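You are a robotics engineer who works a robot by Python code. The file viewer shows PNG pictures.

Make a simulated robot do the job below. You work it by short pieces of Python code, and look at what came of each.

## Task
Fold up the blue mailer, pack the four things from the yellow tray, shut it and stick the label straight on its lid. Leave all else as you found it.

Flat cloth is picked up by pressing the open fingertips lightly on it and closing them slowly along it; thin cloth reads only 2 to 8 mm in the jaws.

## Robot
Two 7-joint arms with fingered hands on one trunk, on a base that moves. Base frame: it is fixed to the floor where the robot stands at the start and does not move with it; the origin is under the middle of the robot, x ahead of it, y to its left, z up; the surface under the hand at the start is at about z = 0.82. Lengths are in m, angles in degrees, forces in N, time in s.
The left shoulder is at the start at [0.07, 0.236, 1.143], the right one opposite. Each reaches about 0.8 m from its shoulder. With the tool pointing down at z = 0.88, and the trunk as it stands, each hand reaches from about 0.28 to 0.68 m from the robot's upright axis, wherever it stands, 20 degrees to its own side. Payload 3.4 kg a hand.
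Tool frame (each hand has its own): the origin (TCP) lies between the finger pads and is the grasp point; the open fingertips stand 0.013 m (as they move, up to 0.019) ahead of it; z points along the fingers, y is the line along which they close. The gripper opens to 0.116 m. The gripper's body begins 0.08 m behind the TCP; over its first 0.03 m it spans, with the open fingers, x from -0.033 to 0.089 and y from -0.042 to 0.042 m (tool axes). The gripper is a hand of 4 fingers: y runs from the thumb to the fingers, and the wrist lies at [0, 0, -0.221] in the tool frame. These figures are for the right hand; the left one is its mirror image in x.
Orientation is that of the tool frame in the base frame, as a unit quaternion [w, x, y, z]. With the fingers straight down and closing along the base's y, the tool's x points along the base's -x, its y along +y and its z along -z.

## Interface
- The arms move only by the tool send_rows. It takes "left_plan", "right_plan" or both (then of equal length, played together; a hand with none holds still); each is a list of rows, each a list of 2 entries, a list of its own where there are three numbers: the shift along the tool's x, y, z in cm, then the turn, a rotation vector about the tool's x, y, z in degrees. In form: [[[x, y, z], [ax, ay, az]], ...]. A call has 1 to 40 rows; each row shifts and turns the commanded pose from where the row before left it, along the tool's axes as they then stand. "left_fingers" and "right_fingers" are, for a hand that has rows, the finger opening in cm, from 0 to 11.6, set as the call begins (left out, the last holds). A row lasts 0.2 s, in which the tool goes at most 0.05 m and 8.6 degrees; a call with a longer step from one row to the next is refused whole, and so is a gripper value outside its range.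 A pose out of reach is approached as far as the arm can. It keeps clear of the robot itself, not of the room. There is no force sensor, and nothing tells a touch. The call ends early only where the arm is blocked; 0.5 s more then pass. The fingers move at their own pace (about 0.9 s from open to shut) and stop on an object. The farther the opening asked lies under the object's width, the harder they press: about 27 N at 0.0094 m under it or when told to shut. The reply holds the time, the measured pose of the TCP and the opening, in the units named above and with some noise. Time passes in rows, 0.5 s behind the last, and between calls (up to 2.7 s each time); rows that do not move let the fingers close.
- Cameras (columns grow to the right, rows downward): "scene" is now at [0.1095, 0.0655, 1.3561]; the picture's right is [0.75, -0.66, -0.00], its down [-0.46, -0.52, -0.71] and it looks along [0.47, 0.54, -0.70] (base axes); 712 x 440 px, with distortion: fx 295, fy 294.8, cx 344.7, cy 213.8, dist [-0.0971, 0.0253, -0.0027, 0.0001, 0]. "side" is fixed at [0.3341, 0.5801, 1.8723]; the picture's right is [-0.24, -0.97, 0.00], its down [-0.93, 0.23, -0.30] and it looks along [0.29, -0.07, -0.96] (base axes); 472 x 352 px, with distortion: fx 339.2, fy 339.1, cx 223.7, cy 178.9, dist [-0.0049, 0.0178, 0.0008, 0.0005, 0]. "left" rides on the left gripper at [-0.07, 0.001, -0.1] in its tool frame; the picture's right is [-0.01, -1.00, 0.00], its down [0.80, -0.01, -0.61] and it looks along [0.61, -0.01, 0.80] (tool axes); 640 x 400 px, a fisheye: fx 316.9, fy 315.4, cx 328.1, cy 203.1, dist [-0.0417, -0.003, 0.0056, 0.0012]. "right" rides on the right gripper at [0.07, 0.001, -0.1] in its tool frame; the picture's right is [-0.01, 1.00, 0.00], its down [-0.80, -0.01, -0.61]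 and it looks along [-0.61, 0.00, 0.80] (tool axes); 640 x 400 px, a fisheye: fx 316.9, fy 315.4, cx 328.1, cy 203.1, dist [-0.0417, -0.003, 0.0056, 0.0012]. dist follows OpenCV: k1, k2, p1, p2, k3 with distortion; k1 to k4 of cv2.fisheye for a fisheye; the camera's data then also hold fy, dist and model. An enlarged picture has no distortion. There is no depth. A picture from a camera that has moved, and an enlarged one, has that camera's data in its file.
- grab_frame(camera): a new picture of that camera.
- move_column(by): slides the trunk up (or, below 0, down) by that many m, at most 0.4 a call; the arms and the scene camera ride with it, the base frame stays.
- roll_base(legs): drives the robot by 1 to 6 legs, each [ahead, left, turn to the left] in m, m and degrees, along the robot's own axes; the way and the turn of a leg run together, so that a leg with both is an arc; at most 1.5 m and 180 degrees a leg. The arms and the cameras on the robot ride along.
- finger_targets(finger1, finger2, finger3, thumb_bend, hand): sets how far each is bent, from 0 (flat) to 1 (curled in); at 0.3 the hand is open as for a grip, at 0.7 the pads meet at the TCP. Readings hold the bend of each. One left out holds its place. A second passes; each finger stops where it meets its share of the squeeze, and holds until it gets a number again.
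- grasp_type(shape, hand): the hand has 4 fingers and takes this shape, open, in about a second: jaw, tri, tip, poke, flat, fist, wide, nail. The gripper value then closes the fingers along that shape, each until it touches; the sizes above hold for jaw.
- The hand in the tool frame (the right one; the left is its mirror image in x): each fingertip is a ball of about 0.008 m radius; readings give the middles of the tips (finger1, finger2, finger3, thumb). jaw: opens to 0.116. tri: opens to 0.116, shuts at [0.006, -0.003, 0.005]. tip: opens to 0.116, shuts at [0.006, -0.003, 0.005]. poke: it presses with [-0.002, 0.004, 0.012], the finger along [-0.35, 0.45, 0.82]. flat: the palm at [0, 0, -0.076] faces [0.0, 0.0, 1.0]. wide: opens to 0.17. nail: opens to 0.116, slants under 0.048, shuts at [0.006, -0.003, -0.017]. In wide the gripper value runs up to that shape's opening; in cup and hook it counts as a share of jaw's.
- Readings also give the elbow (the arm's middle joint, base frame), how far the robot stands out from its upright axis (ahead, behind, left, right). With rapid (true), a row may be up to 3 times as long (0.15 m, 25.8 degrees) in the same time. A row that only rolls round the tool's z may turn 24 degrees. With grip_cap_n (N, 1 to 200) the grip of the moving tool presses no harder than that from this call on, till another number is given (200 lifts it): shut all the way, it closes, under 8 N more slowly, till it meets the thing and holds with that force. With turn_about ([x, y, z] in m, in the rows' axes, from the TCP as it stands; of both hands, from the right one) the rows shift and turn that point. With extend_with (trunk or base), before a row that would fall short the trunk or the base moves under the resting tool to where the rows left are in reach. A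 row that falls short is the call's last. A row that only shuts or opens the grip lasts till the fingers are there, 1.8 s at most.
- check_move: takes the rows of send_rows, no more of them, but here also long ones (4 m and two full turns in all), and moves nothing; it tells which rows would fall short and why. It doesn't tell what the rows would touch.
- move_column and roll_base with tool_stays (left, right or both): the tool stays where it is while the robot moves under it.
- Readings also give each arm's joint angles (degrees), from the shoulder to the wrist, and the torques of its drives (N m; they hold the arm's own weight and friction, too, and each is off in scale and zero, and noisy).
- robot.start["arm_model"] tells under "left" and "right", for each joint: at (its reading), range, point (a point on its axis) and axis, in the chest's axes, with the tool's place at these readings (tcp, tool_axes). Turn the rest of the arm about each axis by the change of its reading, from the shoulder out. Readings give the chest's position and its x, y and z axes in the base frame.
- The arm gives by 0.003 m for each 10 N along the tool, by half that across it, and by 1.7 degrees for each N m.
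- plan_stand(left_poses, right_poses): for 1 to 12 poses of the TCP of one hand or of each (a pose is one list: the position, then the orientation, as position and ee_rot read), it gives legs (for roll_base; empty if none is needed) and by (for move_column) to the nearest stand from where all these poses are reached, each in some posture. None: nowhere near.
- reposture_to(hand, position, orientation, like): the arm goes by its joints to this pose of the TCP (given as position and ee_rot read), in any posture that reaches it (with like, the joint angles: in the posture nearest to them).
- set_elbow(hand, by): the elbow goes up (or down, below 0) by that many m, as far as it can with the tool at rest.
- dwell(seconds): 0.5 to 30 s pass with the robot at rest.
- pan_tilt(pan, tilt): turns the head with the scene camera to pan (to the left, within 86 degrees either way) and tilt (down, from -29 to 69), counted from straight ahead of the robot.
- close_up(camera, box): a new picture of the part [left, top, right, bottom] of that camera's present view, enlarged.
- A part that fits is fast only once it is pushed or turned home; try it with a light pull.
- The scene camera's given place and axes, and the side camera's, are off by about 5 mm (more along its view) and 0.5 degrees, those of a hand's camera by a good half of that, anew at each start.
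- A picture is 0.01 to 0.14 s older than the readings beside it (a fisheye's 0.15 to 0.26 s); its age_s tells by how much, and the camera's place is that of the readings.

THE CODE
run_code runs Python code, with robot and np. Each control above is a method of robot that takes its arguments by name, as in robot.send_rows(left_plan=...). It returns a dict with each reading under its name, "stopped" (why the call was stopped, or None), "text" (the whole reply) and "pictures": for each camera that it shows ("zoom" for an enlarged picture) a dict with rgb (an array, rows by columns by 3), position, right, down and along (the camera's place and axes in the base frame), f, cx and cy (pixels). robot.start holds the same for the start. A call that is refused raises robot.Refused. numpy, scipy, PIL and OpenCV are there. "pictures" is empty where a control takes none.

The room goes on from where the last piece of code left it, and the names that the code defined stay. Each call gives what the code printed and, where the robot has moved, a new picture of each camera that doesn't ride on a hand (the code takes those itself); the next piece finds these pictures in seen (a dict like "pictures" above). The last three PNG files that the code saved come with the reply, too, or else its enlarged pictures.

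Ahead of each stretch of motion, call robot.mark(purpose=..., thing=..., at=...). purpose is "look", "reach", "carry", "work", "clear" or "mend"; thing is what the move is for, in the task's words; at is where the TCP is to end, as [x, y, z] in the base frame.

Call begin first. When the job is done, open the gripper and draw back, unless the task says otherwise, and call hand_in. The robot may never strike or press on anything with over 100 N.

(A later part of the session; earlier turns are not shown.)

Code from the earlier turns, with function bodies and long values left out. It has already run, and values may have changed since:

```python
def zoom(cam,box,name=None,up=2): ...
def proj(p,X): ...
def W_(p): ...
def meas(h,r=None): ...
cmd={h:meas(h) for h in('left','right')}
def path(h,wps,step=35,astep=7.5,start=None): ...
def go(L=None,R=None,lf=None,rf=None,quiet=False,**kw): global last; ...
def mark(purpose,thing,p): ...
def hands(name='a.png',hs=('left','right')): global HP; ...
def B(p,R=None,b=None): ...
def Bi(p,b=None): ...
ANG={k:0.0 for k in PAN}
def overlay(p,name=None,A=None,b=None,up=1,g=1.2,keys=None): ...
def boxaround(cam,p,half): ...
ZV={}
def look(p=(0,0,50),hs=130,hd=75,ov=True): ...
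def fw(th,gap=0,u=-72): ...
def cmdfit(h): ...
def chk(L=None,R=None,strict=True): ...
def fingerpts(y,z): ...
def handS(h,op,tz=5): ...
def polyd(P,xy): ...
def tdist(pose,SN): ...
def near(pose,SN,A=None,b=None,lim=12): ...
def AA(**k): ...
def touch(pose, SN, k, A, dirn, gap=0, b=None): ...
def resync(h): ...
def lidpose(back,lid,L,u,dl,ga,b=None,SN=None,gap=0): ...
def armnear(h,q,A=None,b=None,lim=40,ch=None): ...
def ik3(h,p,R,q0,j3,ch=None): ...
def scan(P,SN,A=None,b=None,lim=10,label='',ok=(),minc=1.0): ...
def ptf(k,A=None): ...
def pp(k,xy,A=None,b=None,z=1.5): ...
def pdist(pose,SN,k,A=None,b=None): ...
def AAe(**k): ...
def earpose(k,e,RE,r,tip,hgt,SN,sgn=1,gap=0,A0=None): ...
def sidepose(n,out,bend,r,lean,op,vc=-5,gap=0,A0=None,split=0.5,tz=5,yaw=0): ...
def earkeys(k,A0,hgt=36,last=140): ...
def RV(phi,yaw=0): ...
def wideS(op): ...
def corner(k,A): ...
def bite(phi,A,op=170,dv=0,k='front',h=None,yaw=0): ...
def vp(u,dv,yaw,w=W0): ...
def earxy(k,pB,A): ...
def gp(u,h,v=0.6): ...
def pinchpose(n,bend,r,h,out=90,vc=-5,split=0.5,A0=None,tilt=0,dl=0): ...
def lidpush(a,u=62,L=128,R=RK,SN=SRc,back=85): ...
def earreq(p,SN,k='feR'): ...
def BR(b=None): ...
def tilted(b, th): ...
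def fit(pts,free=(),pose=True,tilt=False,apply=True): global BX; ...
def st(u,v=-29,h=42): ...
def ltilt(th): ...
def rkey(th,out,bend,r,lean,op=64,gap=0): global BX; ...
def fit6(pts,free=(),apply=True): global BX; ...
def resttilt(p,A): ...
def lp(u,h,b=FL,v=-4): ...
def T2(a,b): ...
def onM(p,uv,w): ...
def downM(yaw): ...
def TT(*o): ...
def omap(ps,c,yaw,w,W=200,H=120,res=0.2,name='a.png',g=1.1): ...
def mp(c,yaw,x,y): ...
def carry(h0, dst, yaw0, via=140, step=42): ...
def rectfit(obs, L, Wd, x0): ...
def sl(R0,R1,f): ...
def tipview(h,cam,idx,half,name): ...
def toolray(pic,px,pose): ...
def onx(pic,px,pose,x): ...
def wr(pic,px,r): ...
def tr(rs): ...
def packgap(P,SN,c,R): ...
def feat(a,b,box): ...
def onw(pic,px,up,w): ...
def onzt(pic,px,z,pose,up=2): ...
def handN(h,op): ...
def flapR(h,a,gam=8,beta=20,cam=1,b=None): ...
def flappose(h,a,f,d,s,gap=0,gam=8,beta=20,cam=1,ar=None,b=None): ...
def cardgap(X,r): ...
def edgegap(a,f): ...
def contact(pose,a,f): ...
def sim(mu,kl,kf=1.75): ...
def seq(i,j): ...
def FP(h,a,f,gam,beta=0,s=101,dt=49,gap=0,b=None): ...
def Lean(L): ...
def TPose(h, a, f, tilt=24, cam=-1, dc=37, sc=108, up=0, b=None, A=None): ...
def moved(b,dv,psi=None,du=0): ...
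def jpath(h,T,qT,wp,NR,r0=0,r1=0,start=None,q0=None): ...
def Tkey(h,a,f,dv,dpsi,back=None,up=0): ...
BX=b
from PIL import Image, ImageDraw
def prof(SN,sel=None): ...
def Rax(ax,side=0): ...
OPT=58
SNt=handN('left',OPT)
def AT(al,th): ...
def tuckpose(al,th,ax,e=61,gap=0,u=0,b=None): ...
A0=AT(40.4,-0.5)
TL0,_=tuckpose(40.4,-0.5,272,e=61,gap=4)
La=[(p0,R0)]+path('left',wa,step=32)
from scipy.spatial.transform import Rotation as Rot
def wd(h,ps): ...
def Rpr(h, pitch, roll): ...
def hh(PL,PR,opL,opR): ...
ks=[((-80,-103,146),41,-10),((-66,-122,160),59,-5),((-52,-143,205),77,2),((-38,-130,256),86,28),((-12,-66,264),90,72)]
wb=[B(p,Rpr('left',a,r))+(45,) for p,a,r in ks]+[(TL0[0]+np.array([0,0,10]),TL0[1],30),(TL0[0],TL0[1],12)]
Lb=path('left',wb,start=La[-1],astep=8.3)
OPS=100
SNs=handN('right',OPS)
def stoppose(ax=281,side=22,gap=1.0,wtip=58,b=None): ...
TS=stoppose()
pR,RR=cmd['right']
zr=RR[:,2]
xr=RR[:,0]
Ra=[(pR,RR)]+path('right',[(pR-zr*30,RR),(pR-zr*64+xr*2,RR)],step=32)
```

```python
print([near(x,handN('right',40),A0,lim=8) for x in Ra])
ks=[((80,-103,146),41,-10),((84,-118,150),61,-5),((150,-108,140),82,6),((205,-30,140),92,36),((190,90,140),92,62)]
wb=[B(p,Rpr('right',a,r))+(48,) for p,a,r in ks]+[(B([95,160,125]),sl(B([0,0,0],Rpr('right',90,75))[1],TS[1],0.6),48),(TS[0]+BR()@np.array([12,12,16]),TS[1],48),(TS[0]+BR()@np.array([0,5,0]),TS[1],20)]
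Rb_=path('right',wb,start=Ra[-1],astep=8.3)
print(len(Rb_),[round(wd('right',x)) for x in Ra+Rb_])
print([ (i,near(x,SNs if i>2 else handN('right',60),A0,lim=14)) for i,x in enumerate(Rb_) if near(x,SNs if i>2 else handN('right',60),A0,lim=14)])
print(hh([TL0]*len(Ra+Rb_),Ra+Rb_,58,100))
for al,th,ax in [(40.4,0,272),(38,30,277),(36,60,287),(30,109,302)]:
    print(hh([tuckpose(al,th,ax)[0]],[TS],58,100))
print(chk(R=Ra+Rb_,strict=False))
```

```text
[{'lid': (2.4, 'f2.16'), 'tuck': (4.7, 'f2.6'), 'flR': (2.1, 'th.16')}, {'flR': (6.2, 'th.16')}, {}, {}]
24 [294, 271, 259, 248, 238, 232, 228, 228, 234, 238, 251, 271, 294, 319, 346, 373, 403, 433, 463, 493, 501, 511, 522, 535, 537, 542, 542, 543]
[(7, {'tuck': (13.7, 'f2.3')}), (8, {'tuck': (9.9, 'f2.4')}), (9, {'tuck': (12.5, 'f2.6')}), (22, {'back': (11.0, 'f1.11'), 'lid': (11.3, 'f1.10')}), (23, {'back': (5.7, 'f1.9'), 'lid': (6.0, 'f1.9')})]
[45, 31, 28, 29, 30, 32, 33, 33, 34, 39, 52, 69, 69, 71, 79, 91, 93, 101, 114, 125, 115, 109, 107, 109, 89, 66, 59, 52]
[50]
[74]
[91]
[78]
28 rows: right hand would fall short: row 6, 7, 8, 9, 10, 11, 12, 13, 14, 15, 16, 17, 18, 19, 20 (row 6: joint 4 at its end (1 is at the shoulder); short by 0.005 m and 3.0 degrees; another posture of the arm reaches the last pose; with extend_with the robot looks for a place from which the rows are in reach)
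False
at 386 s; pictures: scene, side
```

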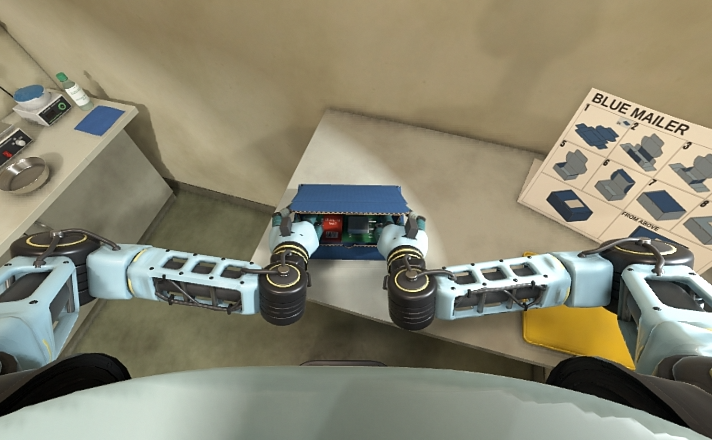

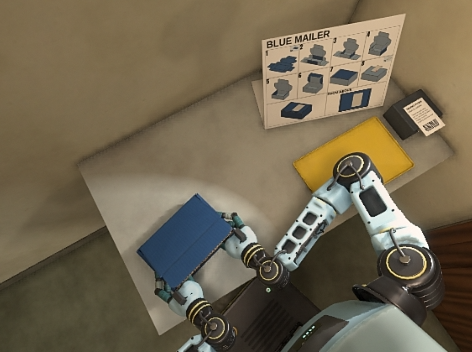

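```python
def Ryaw(y): return Rot.from_euler('z',y,degrees=True).as_matrix()
def plan_right(TS,Ra):
    ks=[((175,-92,135),30,-10,-22),((208,-25,125),40,-2,-21),((215,60,130),60,22,-10),((170,140,130),76,52,0)]
    wb=[B(p,Ryaw(y)@Rpr('right',a,r))+(48,) for p,a,r,y in ks]+[(B([85,168,112]),sl(B([0,0,0],Rpr('right',80,70))[1],TS[1],0.65),48),(TS[0]+BR()@np.array([12,11,12]),TS[1],48),(TS[0]+BR()@np.array([0,5,0]),TS[1],20)]
    return path('right',wb,start=Ra[-1],astep=8.3)
Rb_=plan_right(TS,Ra)
print(len(Rb_),[round(wd('right',x)) for x in Ra+Rb_])
print([ (i,near(x,SNs if i>2 else handN('right',60),A0,lim=16)) for i,x in enumerate(Rb_) if near(x,SNs if i>2 else handN('right',60),A0,lim=16)])
print(hh([TL0]*len(Ra+Rb_),Ra+Rb_,58,100))
print(chk(R=Ra+Rb_,strict=False))
```

```text
23 [294, 271, 259, 248, 247, 247, 248, 254, 271, 280, 293, 311, 332, 357, 376, 396, 417, 439, 462, 486, 494, 505, 517, 531, 535, 542, 543]
[(3, {'flR': (12.6, 'f1.12')}), (21, {'back': (14.4, 'f1.11'), 'lid': (14.6, 'f1.11')}), (22, {'back': (5.7, 'f1.9'), 'lid': (6.0, 'f1.9')})]
[45, 31, 28, 29, 46, 67, 92, 108, 92, 91, 93, 87, 82, 82, 80, 81, 84, 89, 97, 107, 107, 105, 102, 101, 81, 64, 52]
27 rows: every row is in reach
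True
at 386 s; pictures: scene, side
```

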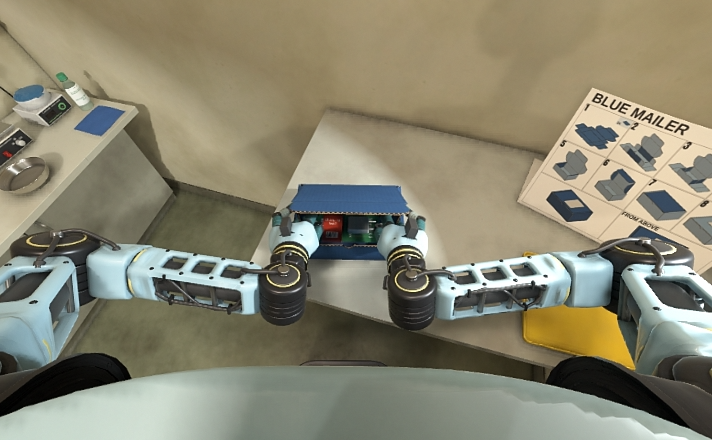

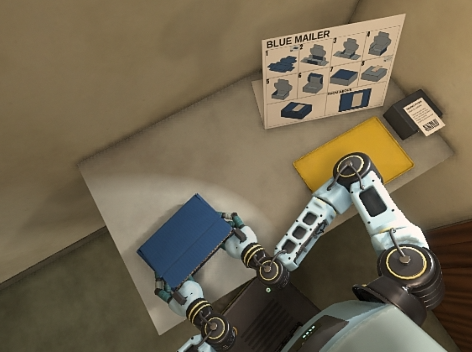

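```python
mark("clear","left side flap of the mailer's lid",La[-1][0])
go(L=La,lf=32)
ANG.update(flL=88.5)
look([0,0,100])
```

```text
>> left joints allow a turn about the tool's z of: [260.0, -210.0]
left at [-193.5  -61.   148.1] err [ 0.7  0.  -0.3] ang 0.3 open 32.8 q [47.1, 37.1, -102.3, 138.6, -22.4, -105.0, 16.5] tq [5.86, -0.76, 4.41, 3.77, -0.89, -0.08, -0.13]
right at [  1.1 -12.8 121.7] err [-0.1 -4.1  1.8] ang 0.5 open 0.0 q [49.2, 41.8, -100.0, 130.9, -19.0, -94.3, 19.8] tq [5.94, -0.43, 3.28, 2.88, -0.19, 0.32, -0.05]
at 389 s; pictures: scene, side, a.png, b.png
```

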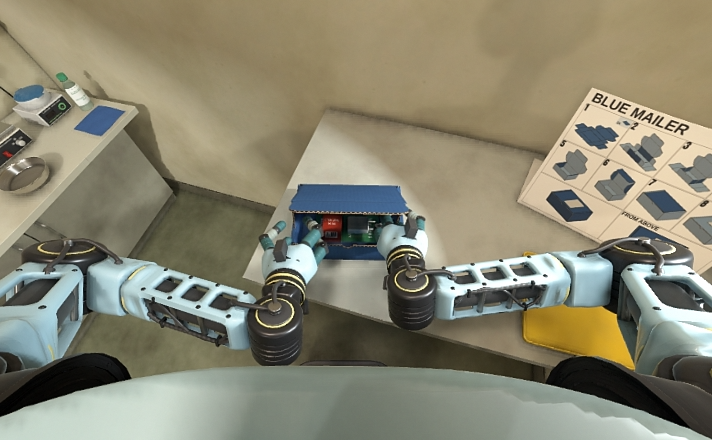

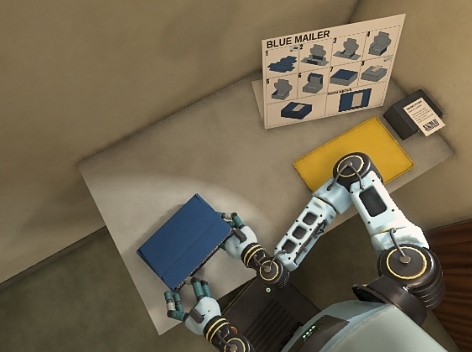

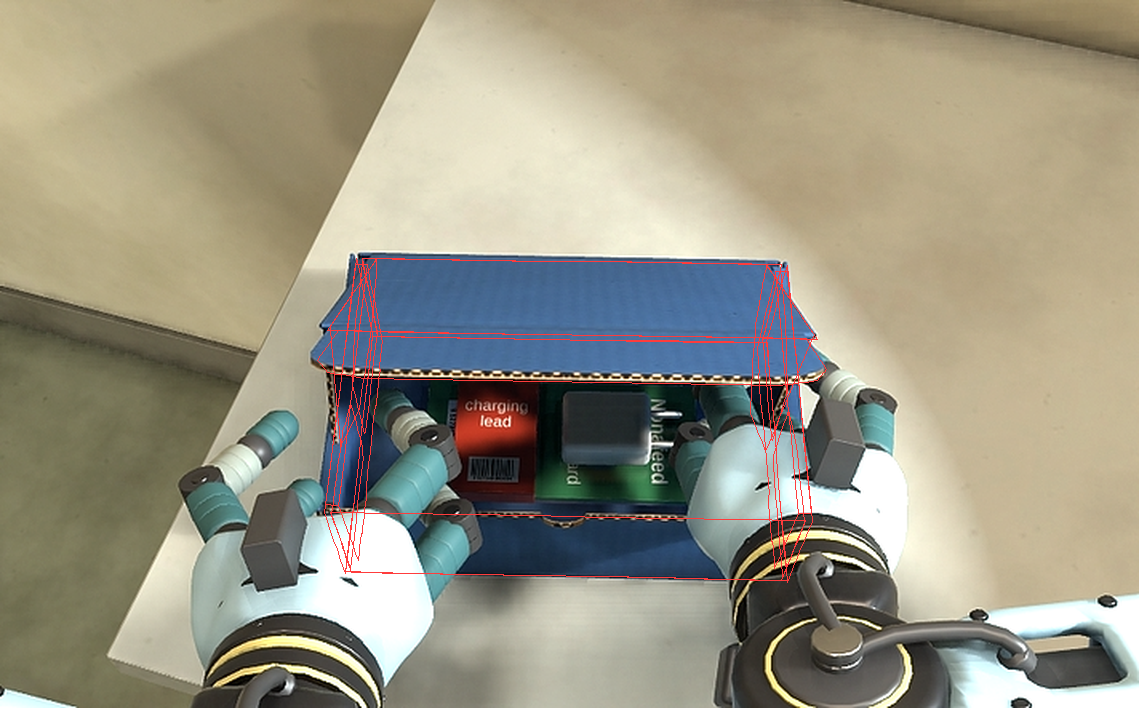

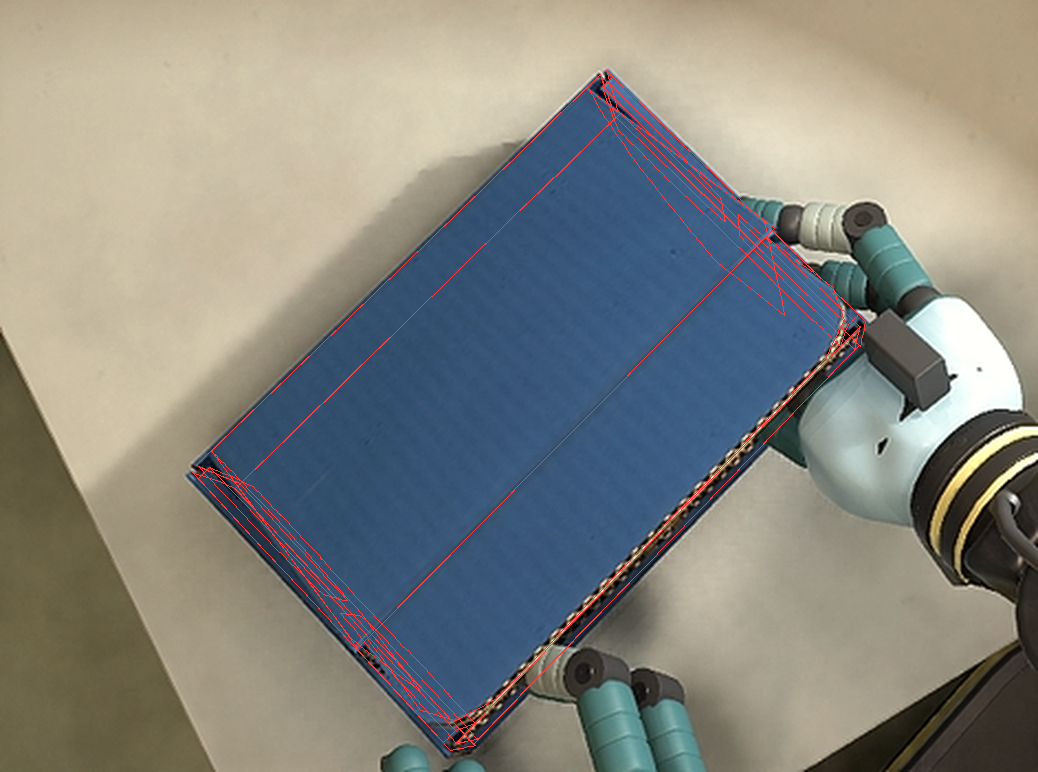

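```python
hands('h.png')
z=zoom('scene',[270,175,350,265],'z.png',2)
```

```text
at 389 s; pictures: h.png, z.png
```

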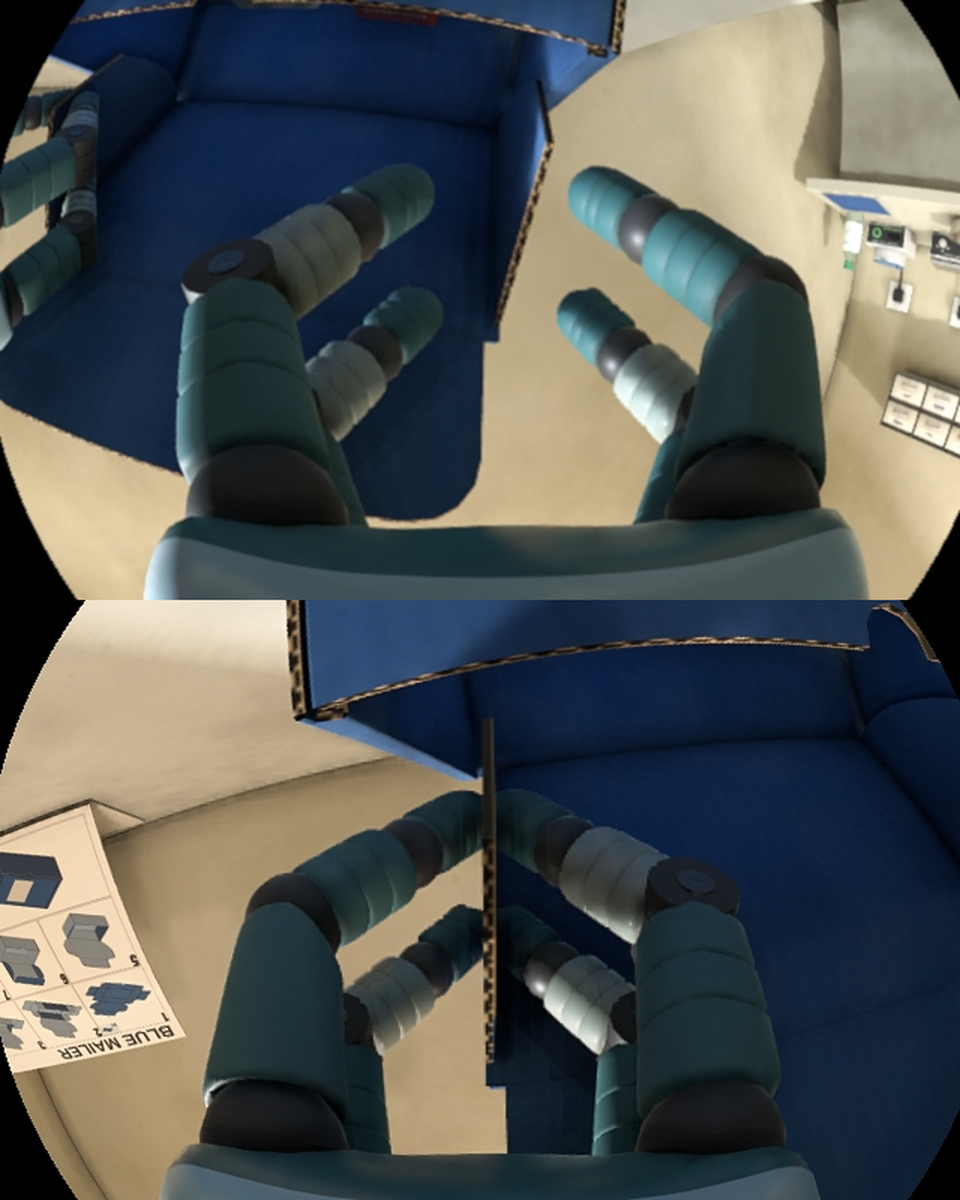

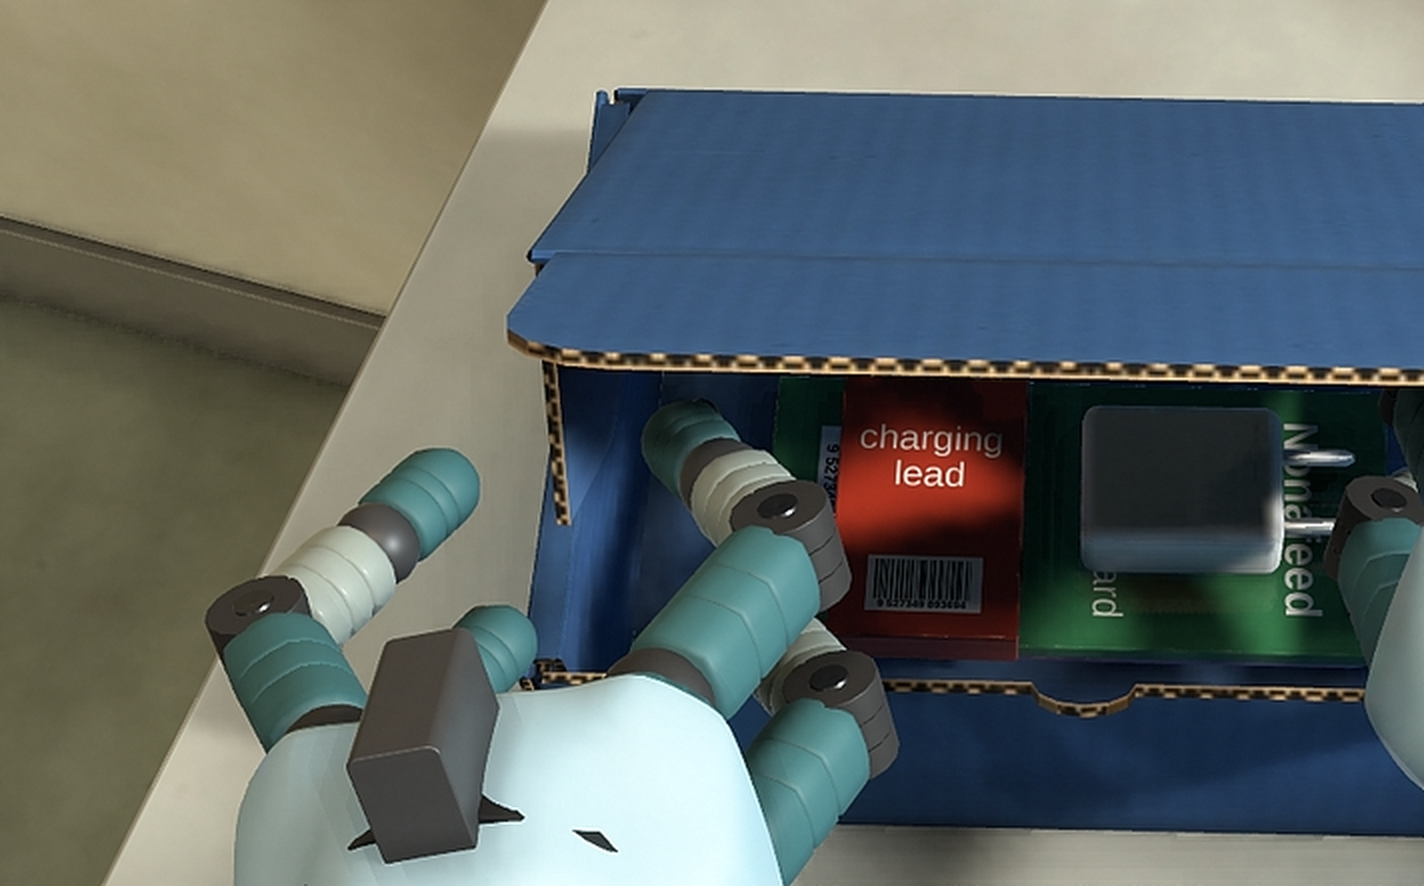

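```python
HL=robot.grab_frame(camera='left')['pictures']['left']
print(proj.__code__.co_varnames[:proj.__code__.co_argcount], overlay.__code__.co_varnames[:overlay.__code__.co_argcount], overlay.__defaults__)
for fl in (92,88,84,80):
    A=AA(flL=fl)
    print(fl,[np.round(np.array(proj(HL,W_(pp('flL',xy,A))))*1.5).tolist() for xy in ((-172,270),(-172,216),(-106.7,293))])
print([np.round(np.array(proj(HL,W_(pp(k,xy))))*1.5).tolist() for k,xy in (('outL',(-193,-77)),('spL',(-199.4,-73)),('tuck',(-80,368.7)),('lid',(-106.7,300)))])
```

```text
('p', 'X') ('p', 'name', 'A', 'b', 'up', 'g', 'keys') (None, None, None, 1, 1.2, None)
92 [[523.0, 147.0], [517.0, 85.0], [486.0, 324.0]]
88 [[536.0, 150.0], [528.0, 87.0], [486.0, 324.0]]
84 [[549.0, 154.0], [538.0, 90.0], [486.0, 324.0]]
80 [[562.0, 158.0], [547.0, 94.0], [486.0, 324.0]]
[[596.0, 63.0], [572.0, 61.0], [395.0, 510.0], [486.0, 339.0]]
at 389 s; pictures: none, as the robot has not moved
```

```python
BX=dict(BX); BX['c']=np.array([-96.3,24.1,0.])
TL0,_=tuckpose(40.4,-0.5,272,e=61,gap=4)
wb=[B(p,Rpr('left',a,r))+(45,) for p,a,r in [((-80,-103,146),41,-10),((-66,-122,160),59,-5),((-52,-143,205),77,2),((-38,-130,256),86,28),((-12,-66,264),90,72)]]+[(TL0[0]+np.array([0,0,10]),TL0[1],30),(TL0[0],TL0[1],12)]
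Lb=path('left',wb,astep=8.3)
chk(L=Lb)
mark("reach","tuck of the mailer's lid",TL0[0])
go(L=Lb+[Lb[-1]],lf=OPT)
look([0,0,130]); hands('h.png')
```

```text
22 rows: every row is in reach
  >> left joints allow a turn about the tool's z of: [70.0, -270.0]
left at [-96.8 -12.6 235.2] err [ 0.4 -1.   0.3] ang 0.2 open 57.3 q [87.2, 15.5, -82.2, 97.0, 86.1, -97.1, -100.2] tq [12.13, -0.71, 6.81, 0.47, -0.24, 0.07, -0.06]
right at [  1.4 -12.8 121.7] err [ 0.2 -4.2  1.8] ang 0.5 open 0.0 q [49.2, 41.8, -100.1, 131.1, -19.1, -94.4, 19.8] tq [6.45, 0.11, 3.61, 2.45, -0.35, 0.34, 0.05]
at 394 s; pictures: scene, side, a.png, b.png, h.png
```

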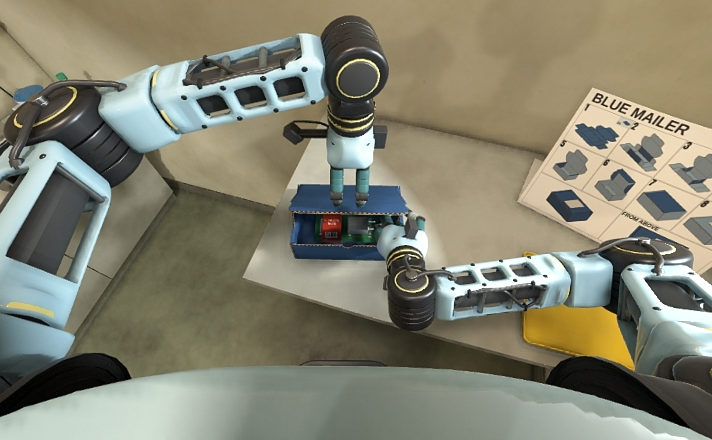

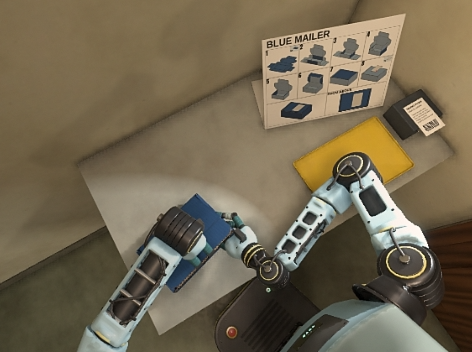

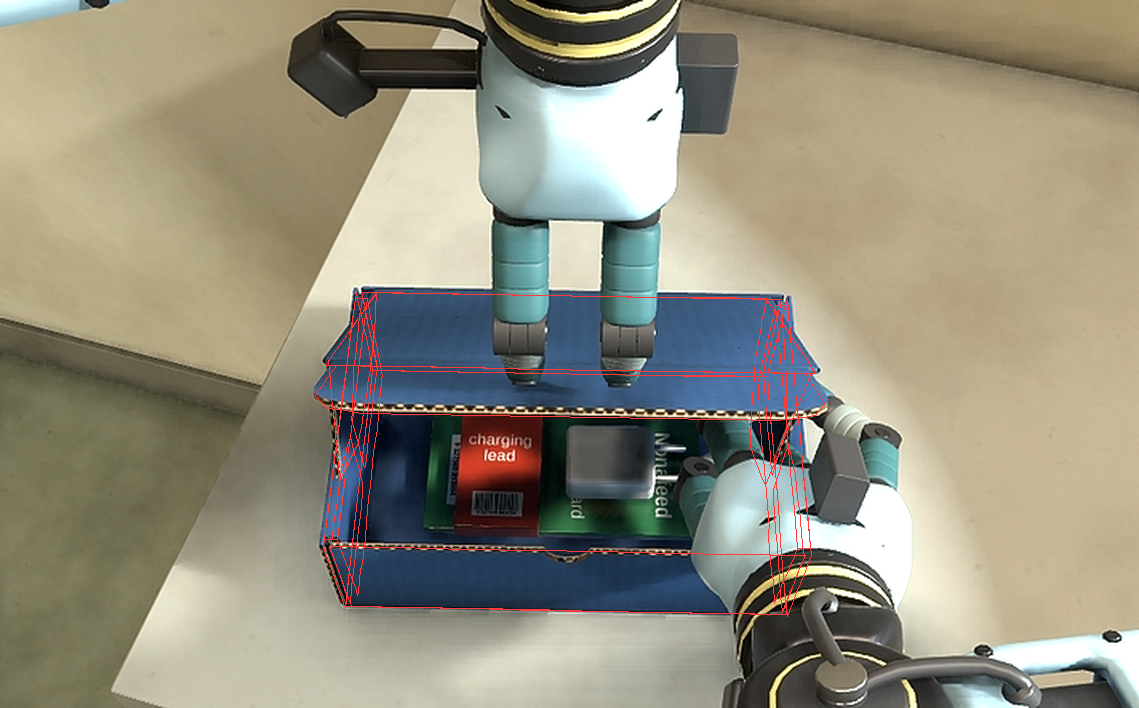

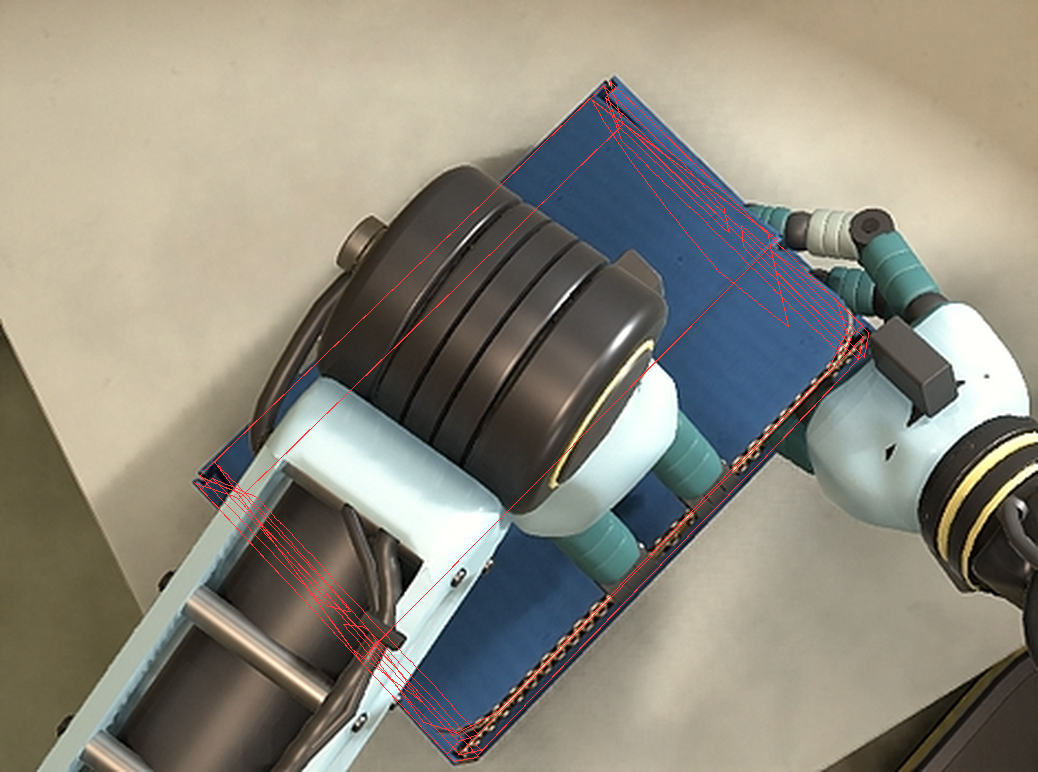

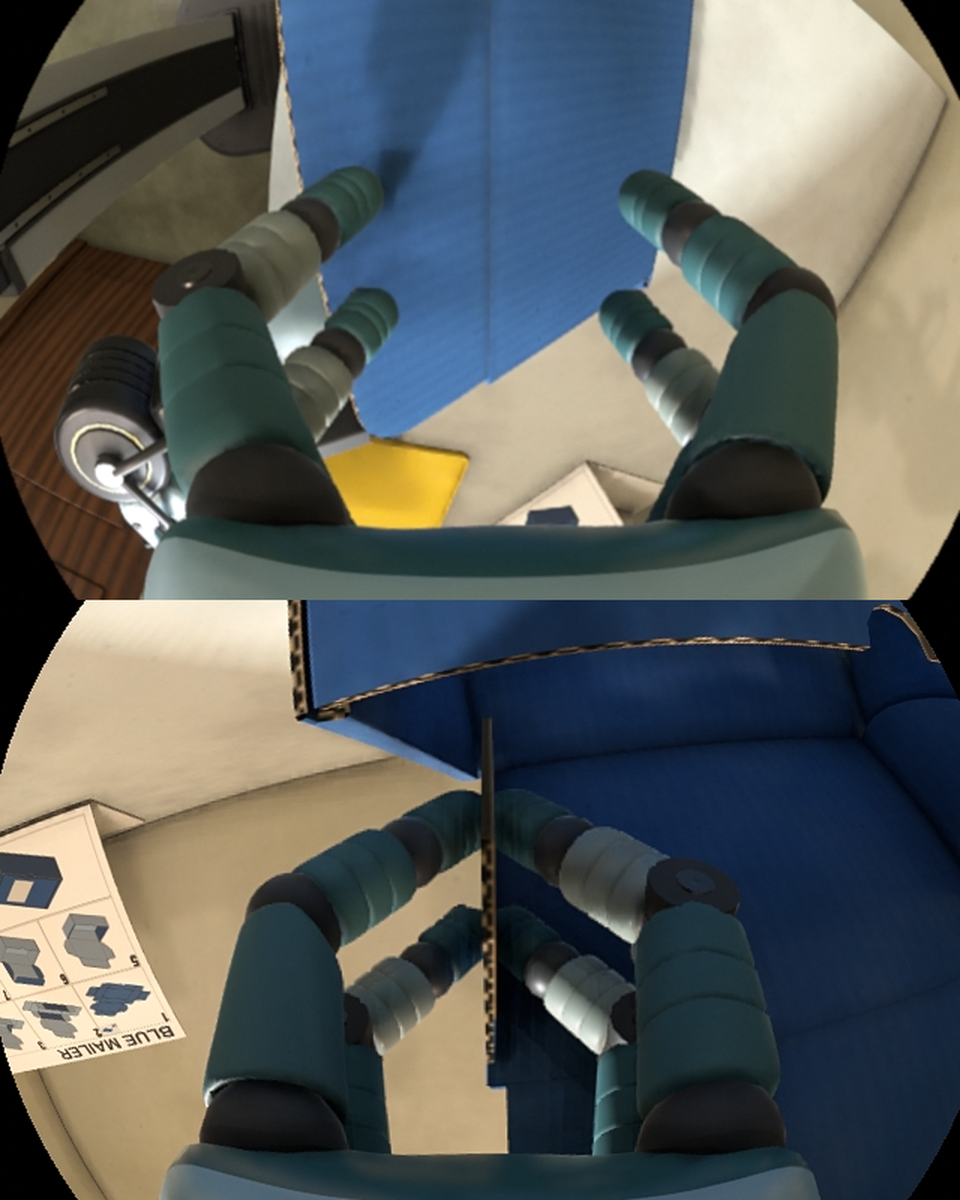

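```python
def lines(h='left',name='o.png',A=None,b=None,up=1.6,extra=(),pic=None):
    P=robot.grab_frame(camera=h)['pictures'][h] if pic is None else pic
    im=Image.fromarray(P['rgb']).resize((int(P['rgb'].shape[1]*up),int(P['rgb'].shape[0]*up)),Image.LANCZOS); d=ImageDraw.Draw(im)
    for k,y,z,col,W in (('tuck',368.7,0,'red',80),('lid',300,0,'yellow',106.7),('back',151.2,0,'lime',115),('front',-150.7,0,'cyan',115),('front',-150.7,3,'cyan',115))+tuple(extra):
        for u in np.linspace(-W,W,25):
            q=np.array(proj(P,W_(pp(k,(u,y),A,b,z))))*up+up/2-0.5
            d.ellipse([q[0]-1.3,q[1]-1.3,q[0]+1.3,q[1]+1.3],fill=col)
    im.save(name); return P
HL=lines()
p,R=meas('left')
for nm,t in (('ballF',[19,37,4.7]),('nailF',[19,42.4,15.1])):
    X=p+R@np.array(t); print(nm,np.round(Bi(X),1),np.round(np.array(proj(ZV['scene'],W_(X)))*1.6) if isinstance(ZV['scene'],dict) else ZV['scene'])
print(np.round(Bi(pp('tuck',(19,368.7),None,None,0)),1))
```

```text
ballF [ 19.3 -73.5 229.2] [621. 370.]
nailF [ 19.3 -78.6 218.6] [620. 396.]
[ 19.  -86.9 219.3]
at 394 s; pictures: o.png
```

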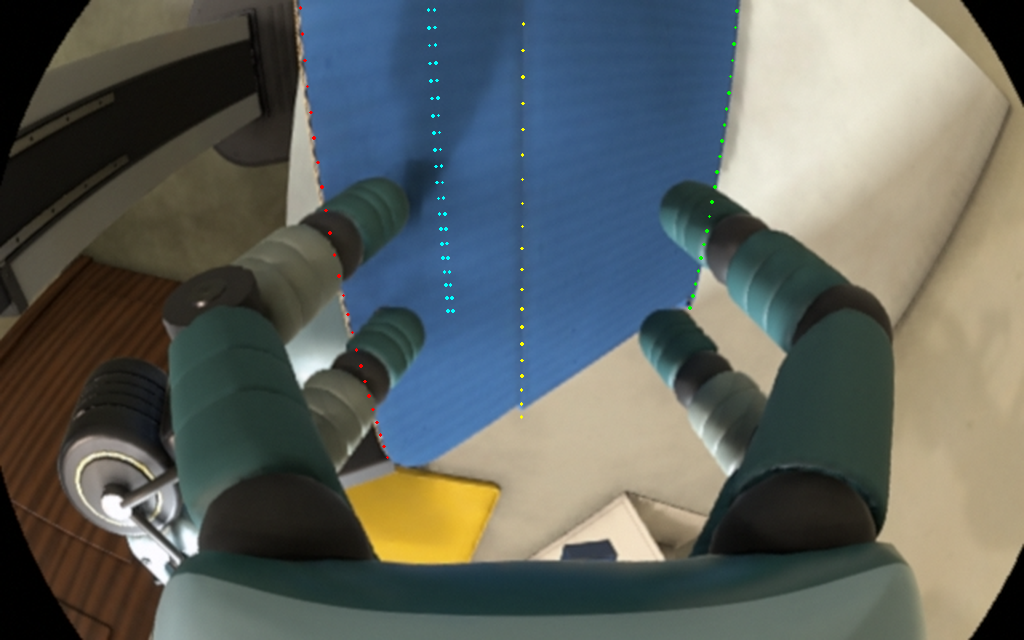

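```python
pR,RR=cmd['right']; zr=RR[:,2]; xr=RR[:,0]
Ra=[(pR,RR)]+path('right',[(pR-zr*30+xr*1,RR),(pR-zr*62+xr*2,RR)],step=32)
print([near(x,handN('right',36),A0,lim=8) for x in Ra])
mark("clear","right side flap of the mailer's lid",Ra[-1][0])
go(R=Ra,rf=36)
ANG.update(flR=88.5)
look([0,0,130]); HL=lines()
```

```text
[{'lid': (2.8, 'f2.16'), 'tuck': (4.7, 'f2.6'), 'flR': (2.3, 'th.16')}, {'flR': (6.1, 'th.16')}, {}, {}]
  >> right joints allow a turn about the tool's z of: [200.0, -270.0]
left at [-97.1 -12.5 235.3] err [ 0.1 -1.   0.4] ang 0.1 open 57.3 q [87.2, 15.5, -82.1, 97.0, 86.1, -97.0, -100.1] tq [12.49, -1.42, 6.81, 0.29, -0.15, -0.01, -0.11]
right at [ -4.9 -65.5 150.2] err [-1.6 -1.4  2.8] ang 0.5 open 36.7 q [46.1, 40.9, -102.6, 141.0, -24.3, -105.4, 17.2] tq [4.86, -0.38, 2.76, 3.29, -0.58, -0.12, -0.08]
at 396 s; pictures: scene, side, a.png, b.png, o.png
```

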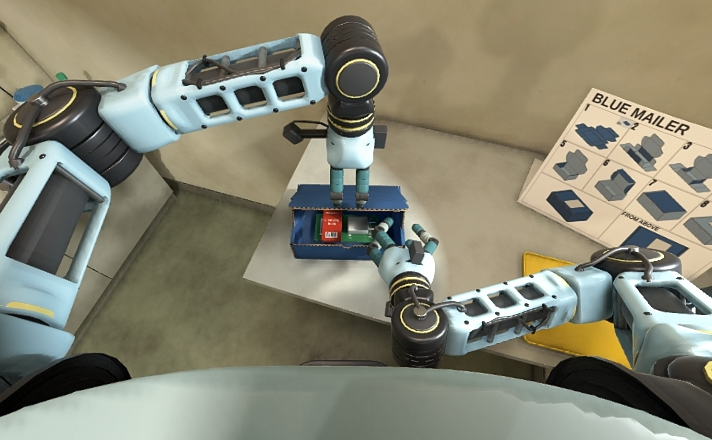

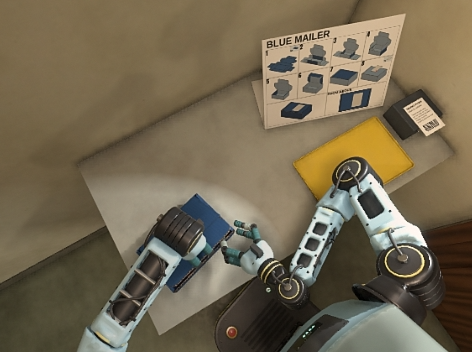

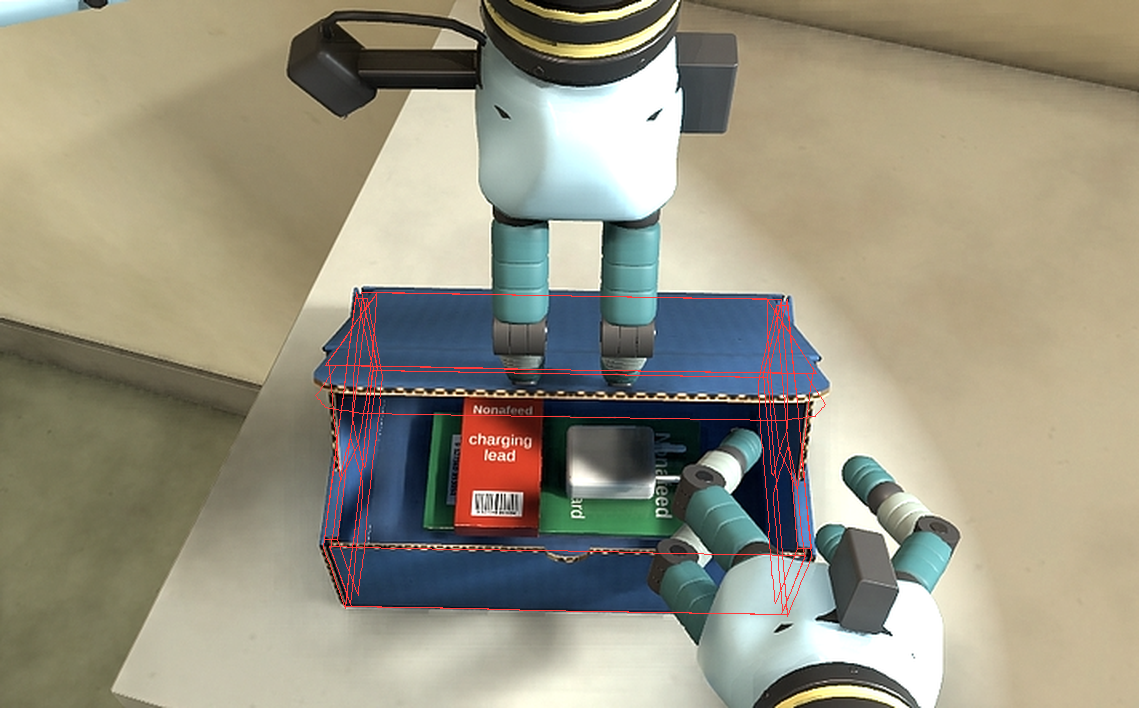

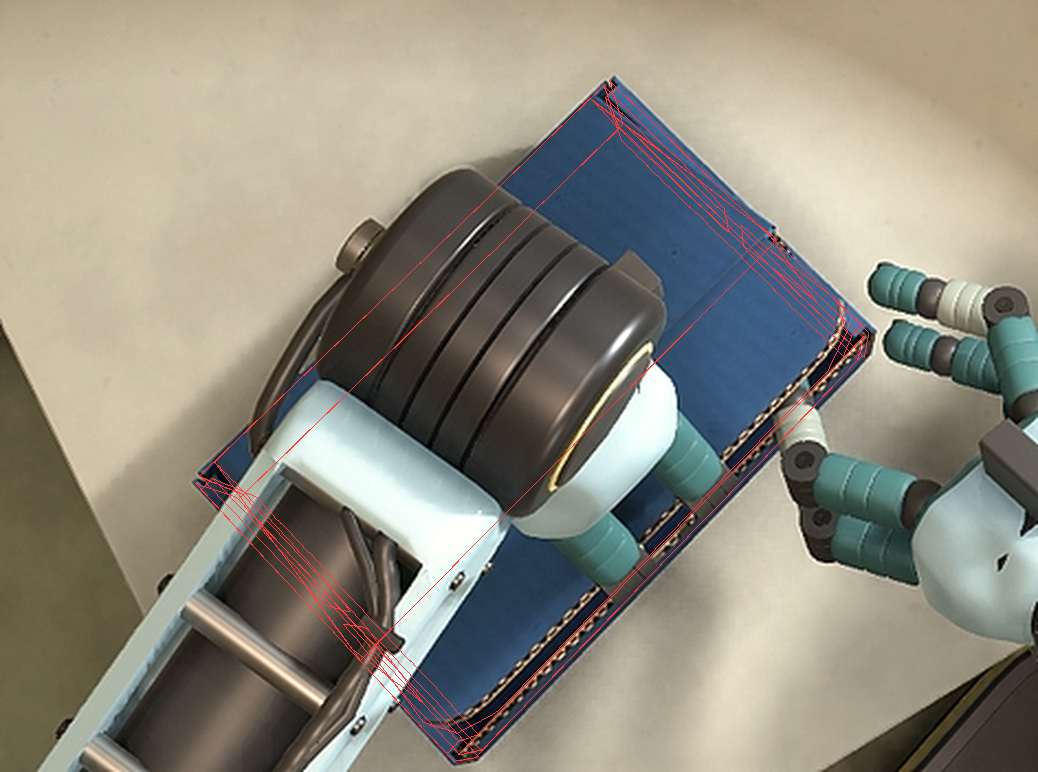

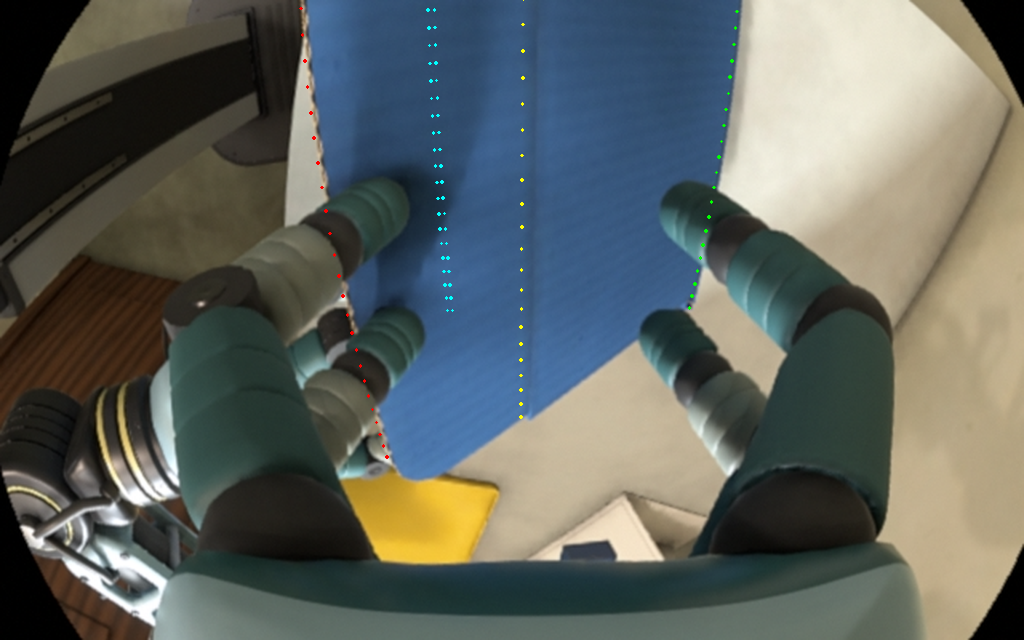

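```python
from scipy.optimize import least_squares
def linefit(obs,free=('al','th'),x0=None,b=None):
    # obs: (pic, up, panel, y, z, px)
    st={'al':180-ANG['back']-ANG['lid'],'th':ANG['tuck'],'dv':0.}
    if x0: st.update(x0)
    def res(x):
        s=dict(st); s.update(zip(free,x))
        A=AT(s['al'],s['th']); bb=moved(BX if b is None else b,s['dv']); bb['psi']=(BX if b is None else b)['psi']
        out=[]
        for pic,up,k,y,z,px in obs:
            a_,c_=pp(k,(-110,y),A,bb,z),pp(k,(110,y),A,bb,z)
            Q=np.array([np.array(proj(pic,W_(a_+(c_-a_)*t)))*up+up/2-0.5 for t in np.linspace(0,1,23)])
            i=int(np.argmin(np.linalg.norm((Q[1:]+Q[:-1])/2-np.array(px),axis=1)))
            t=Q[i+1]-Q[i]; t/=np.linalg.norm(t)
            d=np.array(px)-Q[i]; out.append(t[0]*d[1]-t[1]*d[0])
        return np.array(out)
    r=least_squares(res,[st[k] for k in free],diff_step=None,x_scale=1.0,method='lm' if len(obs)>=len(free) else 'trf')
    st.update(zip(free,r.x)); print({k:round(float(v),1) for k,v in st.items()},'res',np.round(r.fun,1))
    return st
sc,sd=ZV['scene'],ZV['side']
st=linefit([(HL,1.6,'lid',300,0,(532,200)),(HL,1.6,'tuck',368.7,0,(322,110)),(sc,1.6,'lid',300,0,(322,351)),(sc,1.6,'lid',300,0,(821,359)),(sc,1.6,'tuck',368.7,0,(570,389)),(sd,2.2,'lid',300,0,(776,228)),(sd,2.2,'tuck',368.7,0,(780,403))])
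A1=AT(st['al'],st['th'])
print(near(meas('left'),SNt,A1))
p,R=meas('left'); X=p+R@np.array([19,37,4.7])
q0=pp('tuck',(0,300),A1,None,0); q1=pp('tuck',(0,368.7),A1,None,0); t=(q1-q0)/68.7; n=q0-pp('tuck',(0,300),A1,None,3); n/=3
print('ball e',(X-q0)@t,'height',(X-q0)@n)
```

```text
{'al': 42.2, 'th': -1.1, 'dv': 0.0} res [-0.6 -0.5 -1.  -1.5 -5.6  3.5  6.9]
{'tuck': (-1.5, 'f1.nail')}
ball e 65.66903995688854 height 9.035082448965158
at 396 s; pictures: none, as the robot has not moved
```

```python
ANG.update(lid=180-ANG['back']-42.2,tuck=-1.0)
A0=AT(42.2,-1)
TS=stoppose()
Rb_=plan_right(TS,[cmd['right']])
print([ (i,near(x,SNs if i>2 else handN('right',70),A0,lim=16)) for i,x in enumerate(Rb_) if near(x,SNs if i>2 else handN('right',70),A0,lim=16)])
print(hh([cmd['left']]*len(Rb_),Rb_,58,100))
chk(R=Rb_)
mark("reach","back wall of the mailer",TS[0])
go(R=Rb_+[Rb_[-1]],rf=OPS)
look([0,40,100]); HR=lines('right','o.png')
print(near(meas('right'),SNs,A0))
```

```text
[(1, {'flR': (15.5, 'f2.nail')}), (3, {'flR': (12.5, 'f1.12')}), (21, {'back': (14.4, 'f1.11'), 'lid': (14.6, 'f1.11')}), (22, {'back': (5.7, 'f1.9'), 'lid': (6.0, 'f1.9')})]
[46, 68, 92, 108, 92, 91, 93, 87, 82, 82, 80, 81, 84, 89, 97, 107, 107, 105, 102, 101, 81, 64, 52]
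23 rows: every row is in reach
  >> right joints allow a turn about the tool's z of: [320.0, -30.0]
left at [-97.6 -11.9 234.8] err [-0.4 -0.3 -0.1] ang 0.1 open 57.3 q [87.6, 15.5, -81.8, 97.3, 86.4, -97.4, -99.9] tq [12.4, -0.5, 6.85, 0.4, -0.12, 0.09, -0.14]
right at [-89.6 176.3  74.9] err [-3.  -2.6  2.4] ang 0.4 open 100.5 q [67.6, 14.4, -78.2, 56.4, 78.2, -59.8, -139.4] tq [13.94, -1.27, 4.73, 0.88, 0.23, 0.38, 0.01]
{'back': (3.8, 'f1.10'), 'lid': (4.1, 'f1.9')}
at 401 s; pictures: scene, side, a.png, b.png, o.png
```

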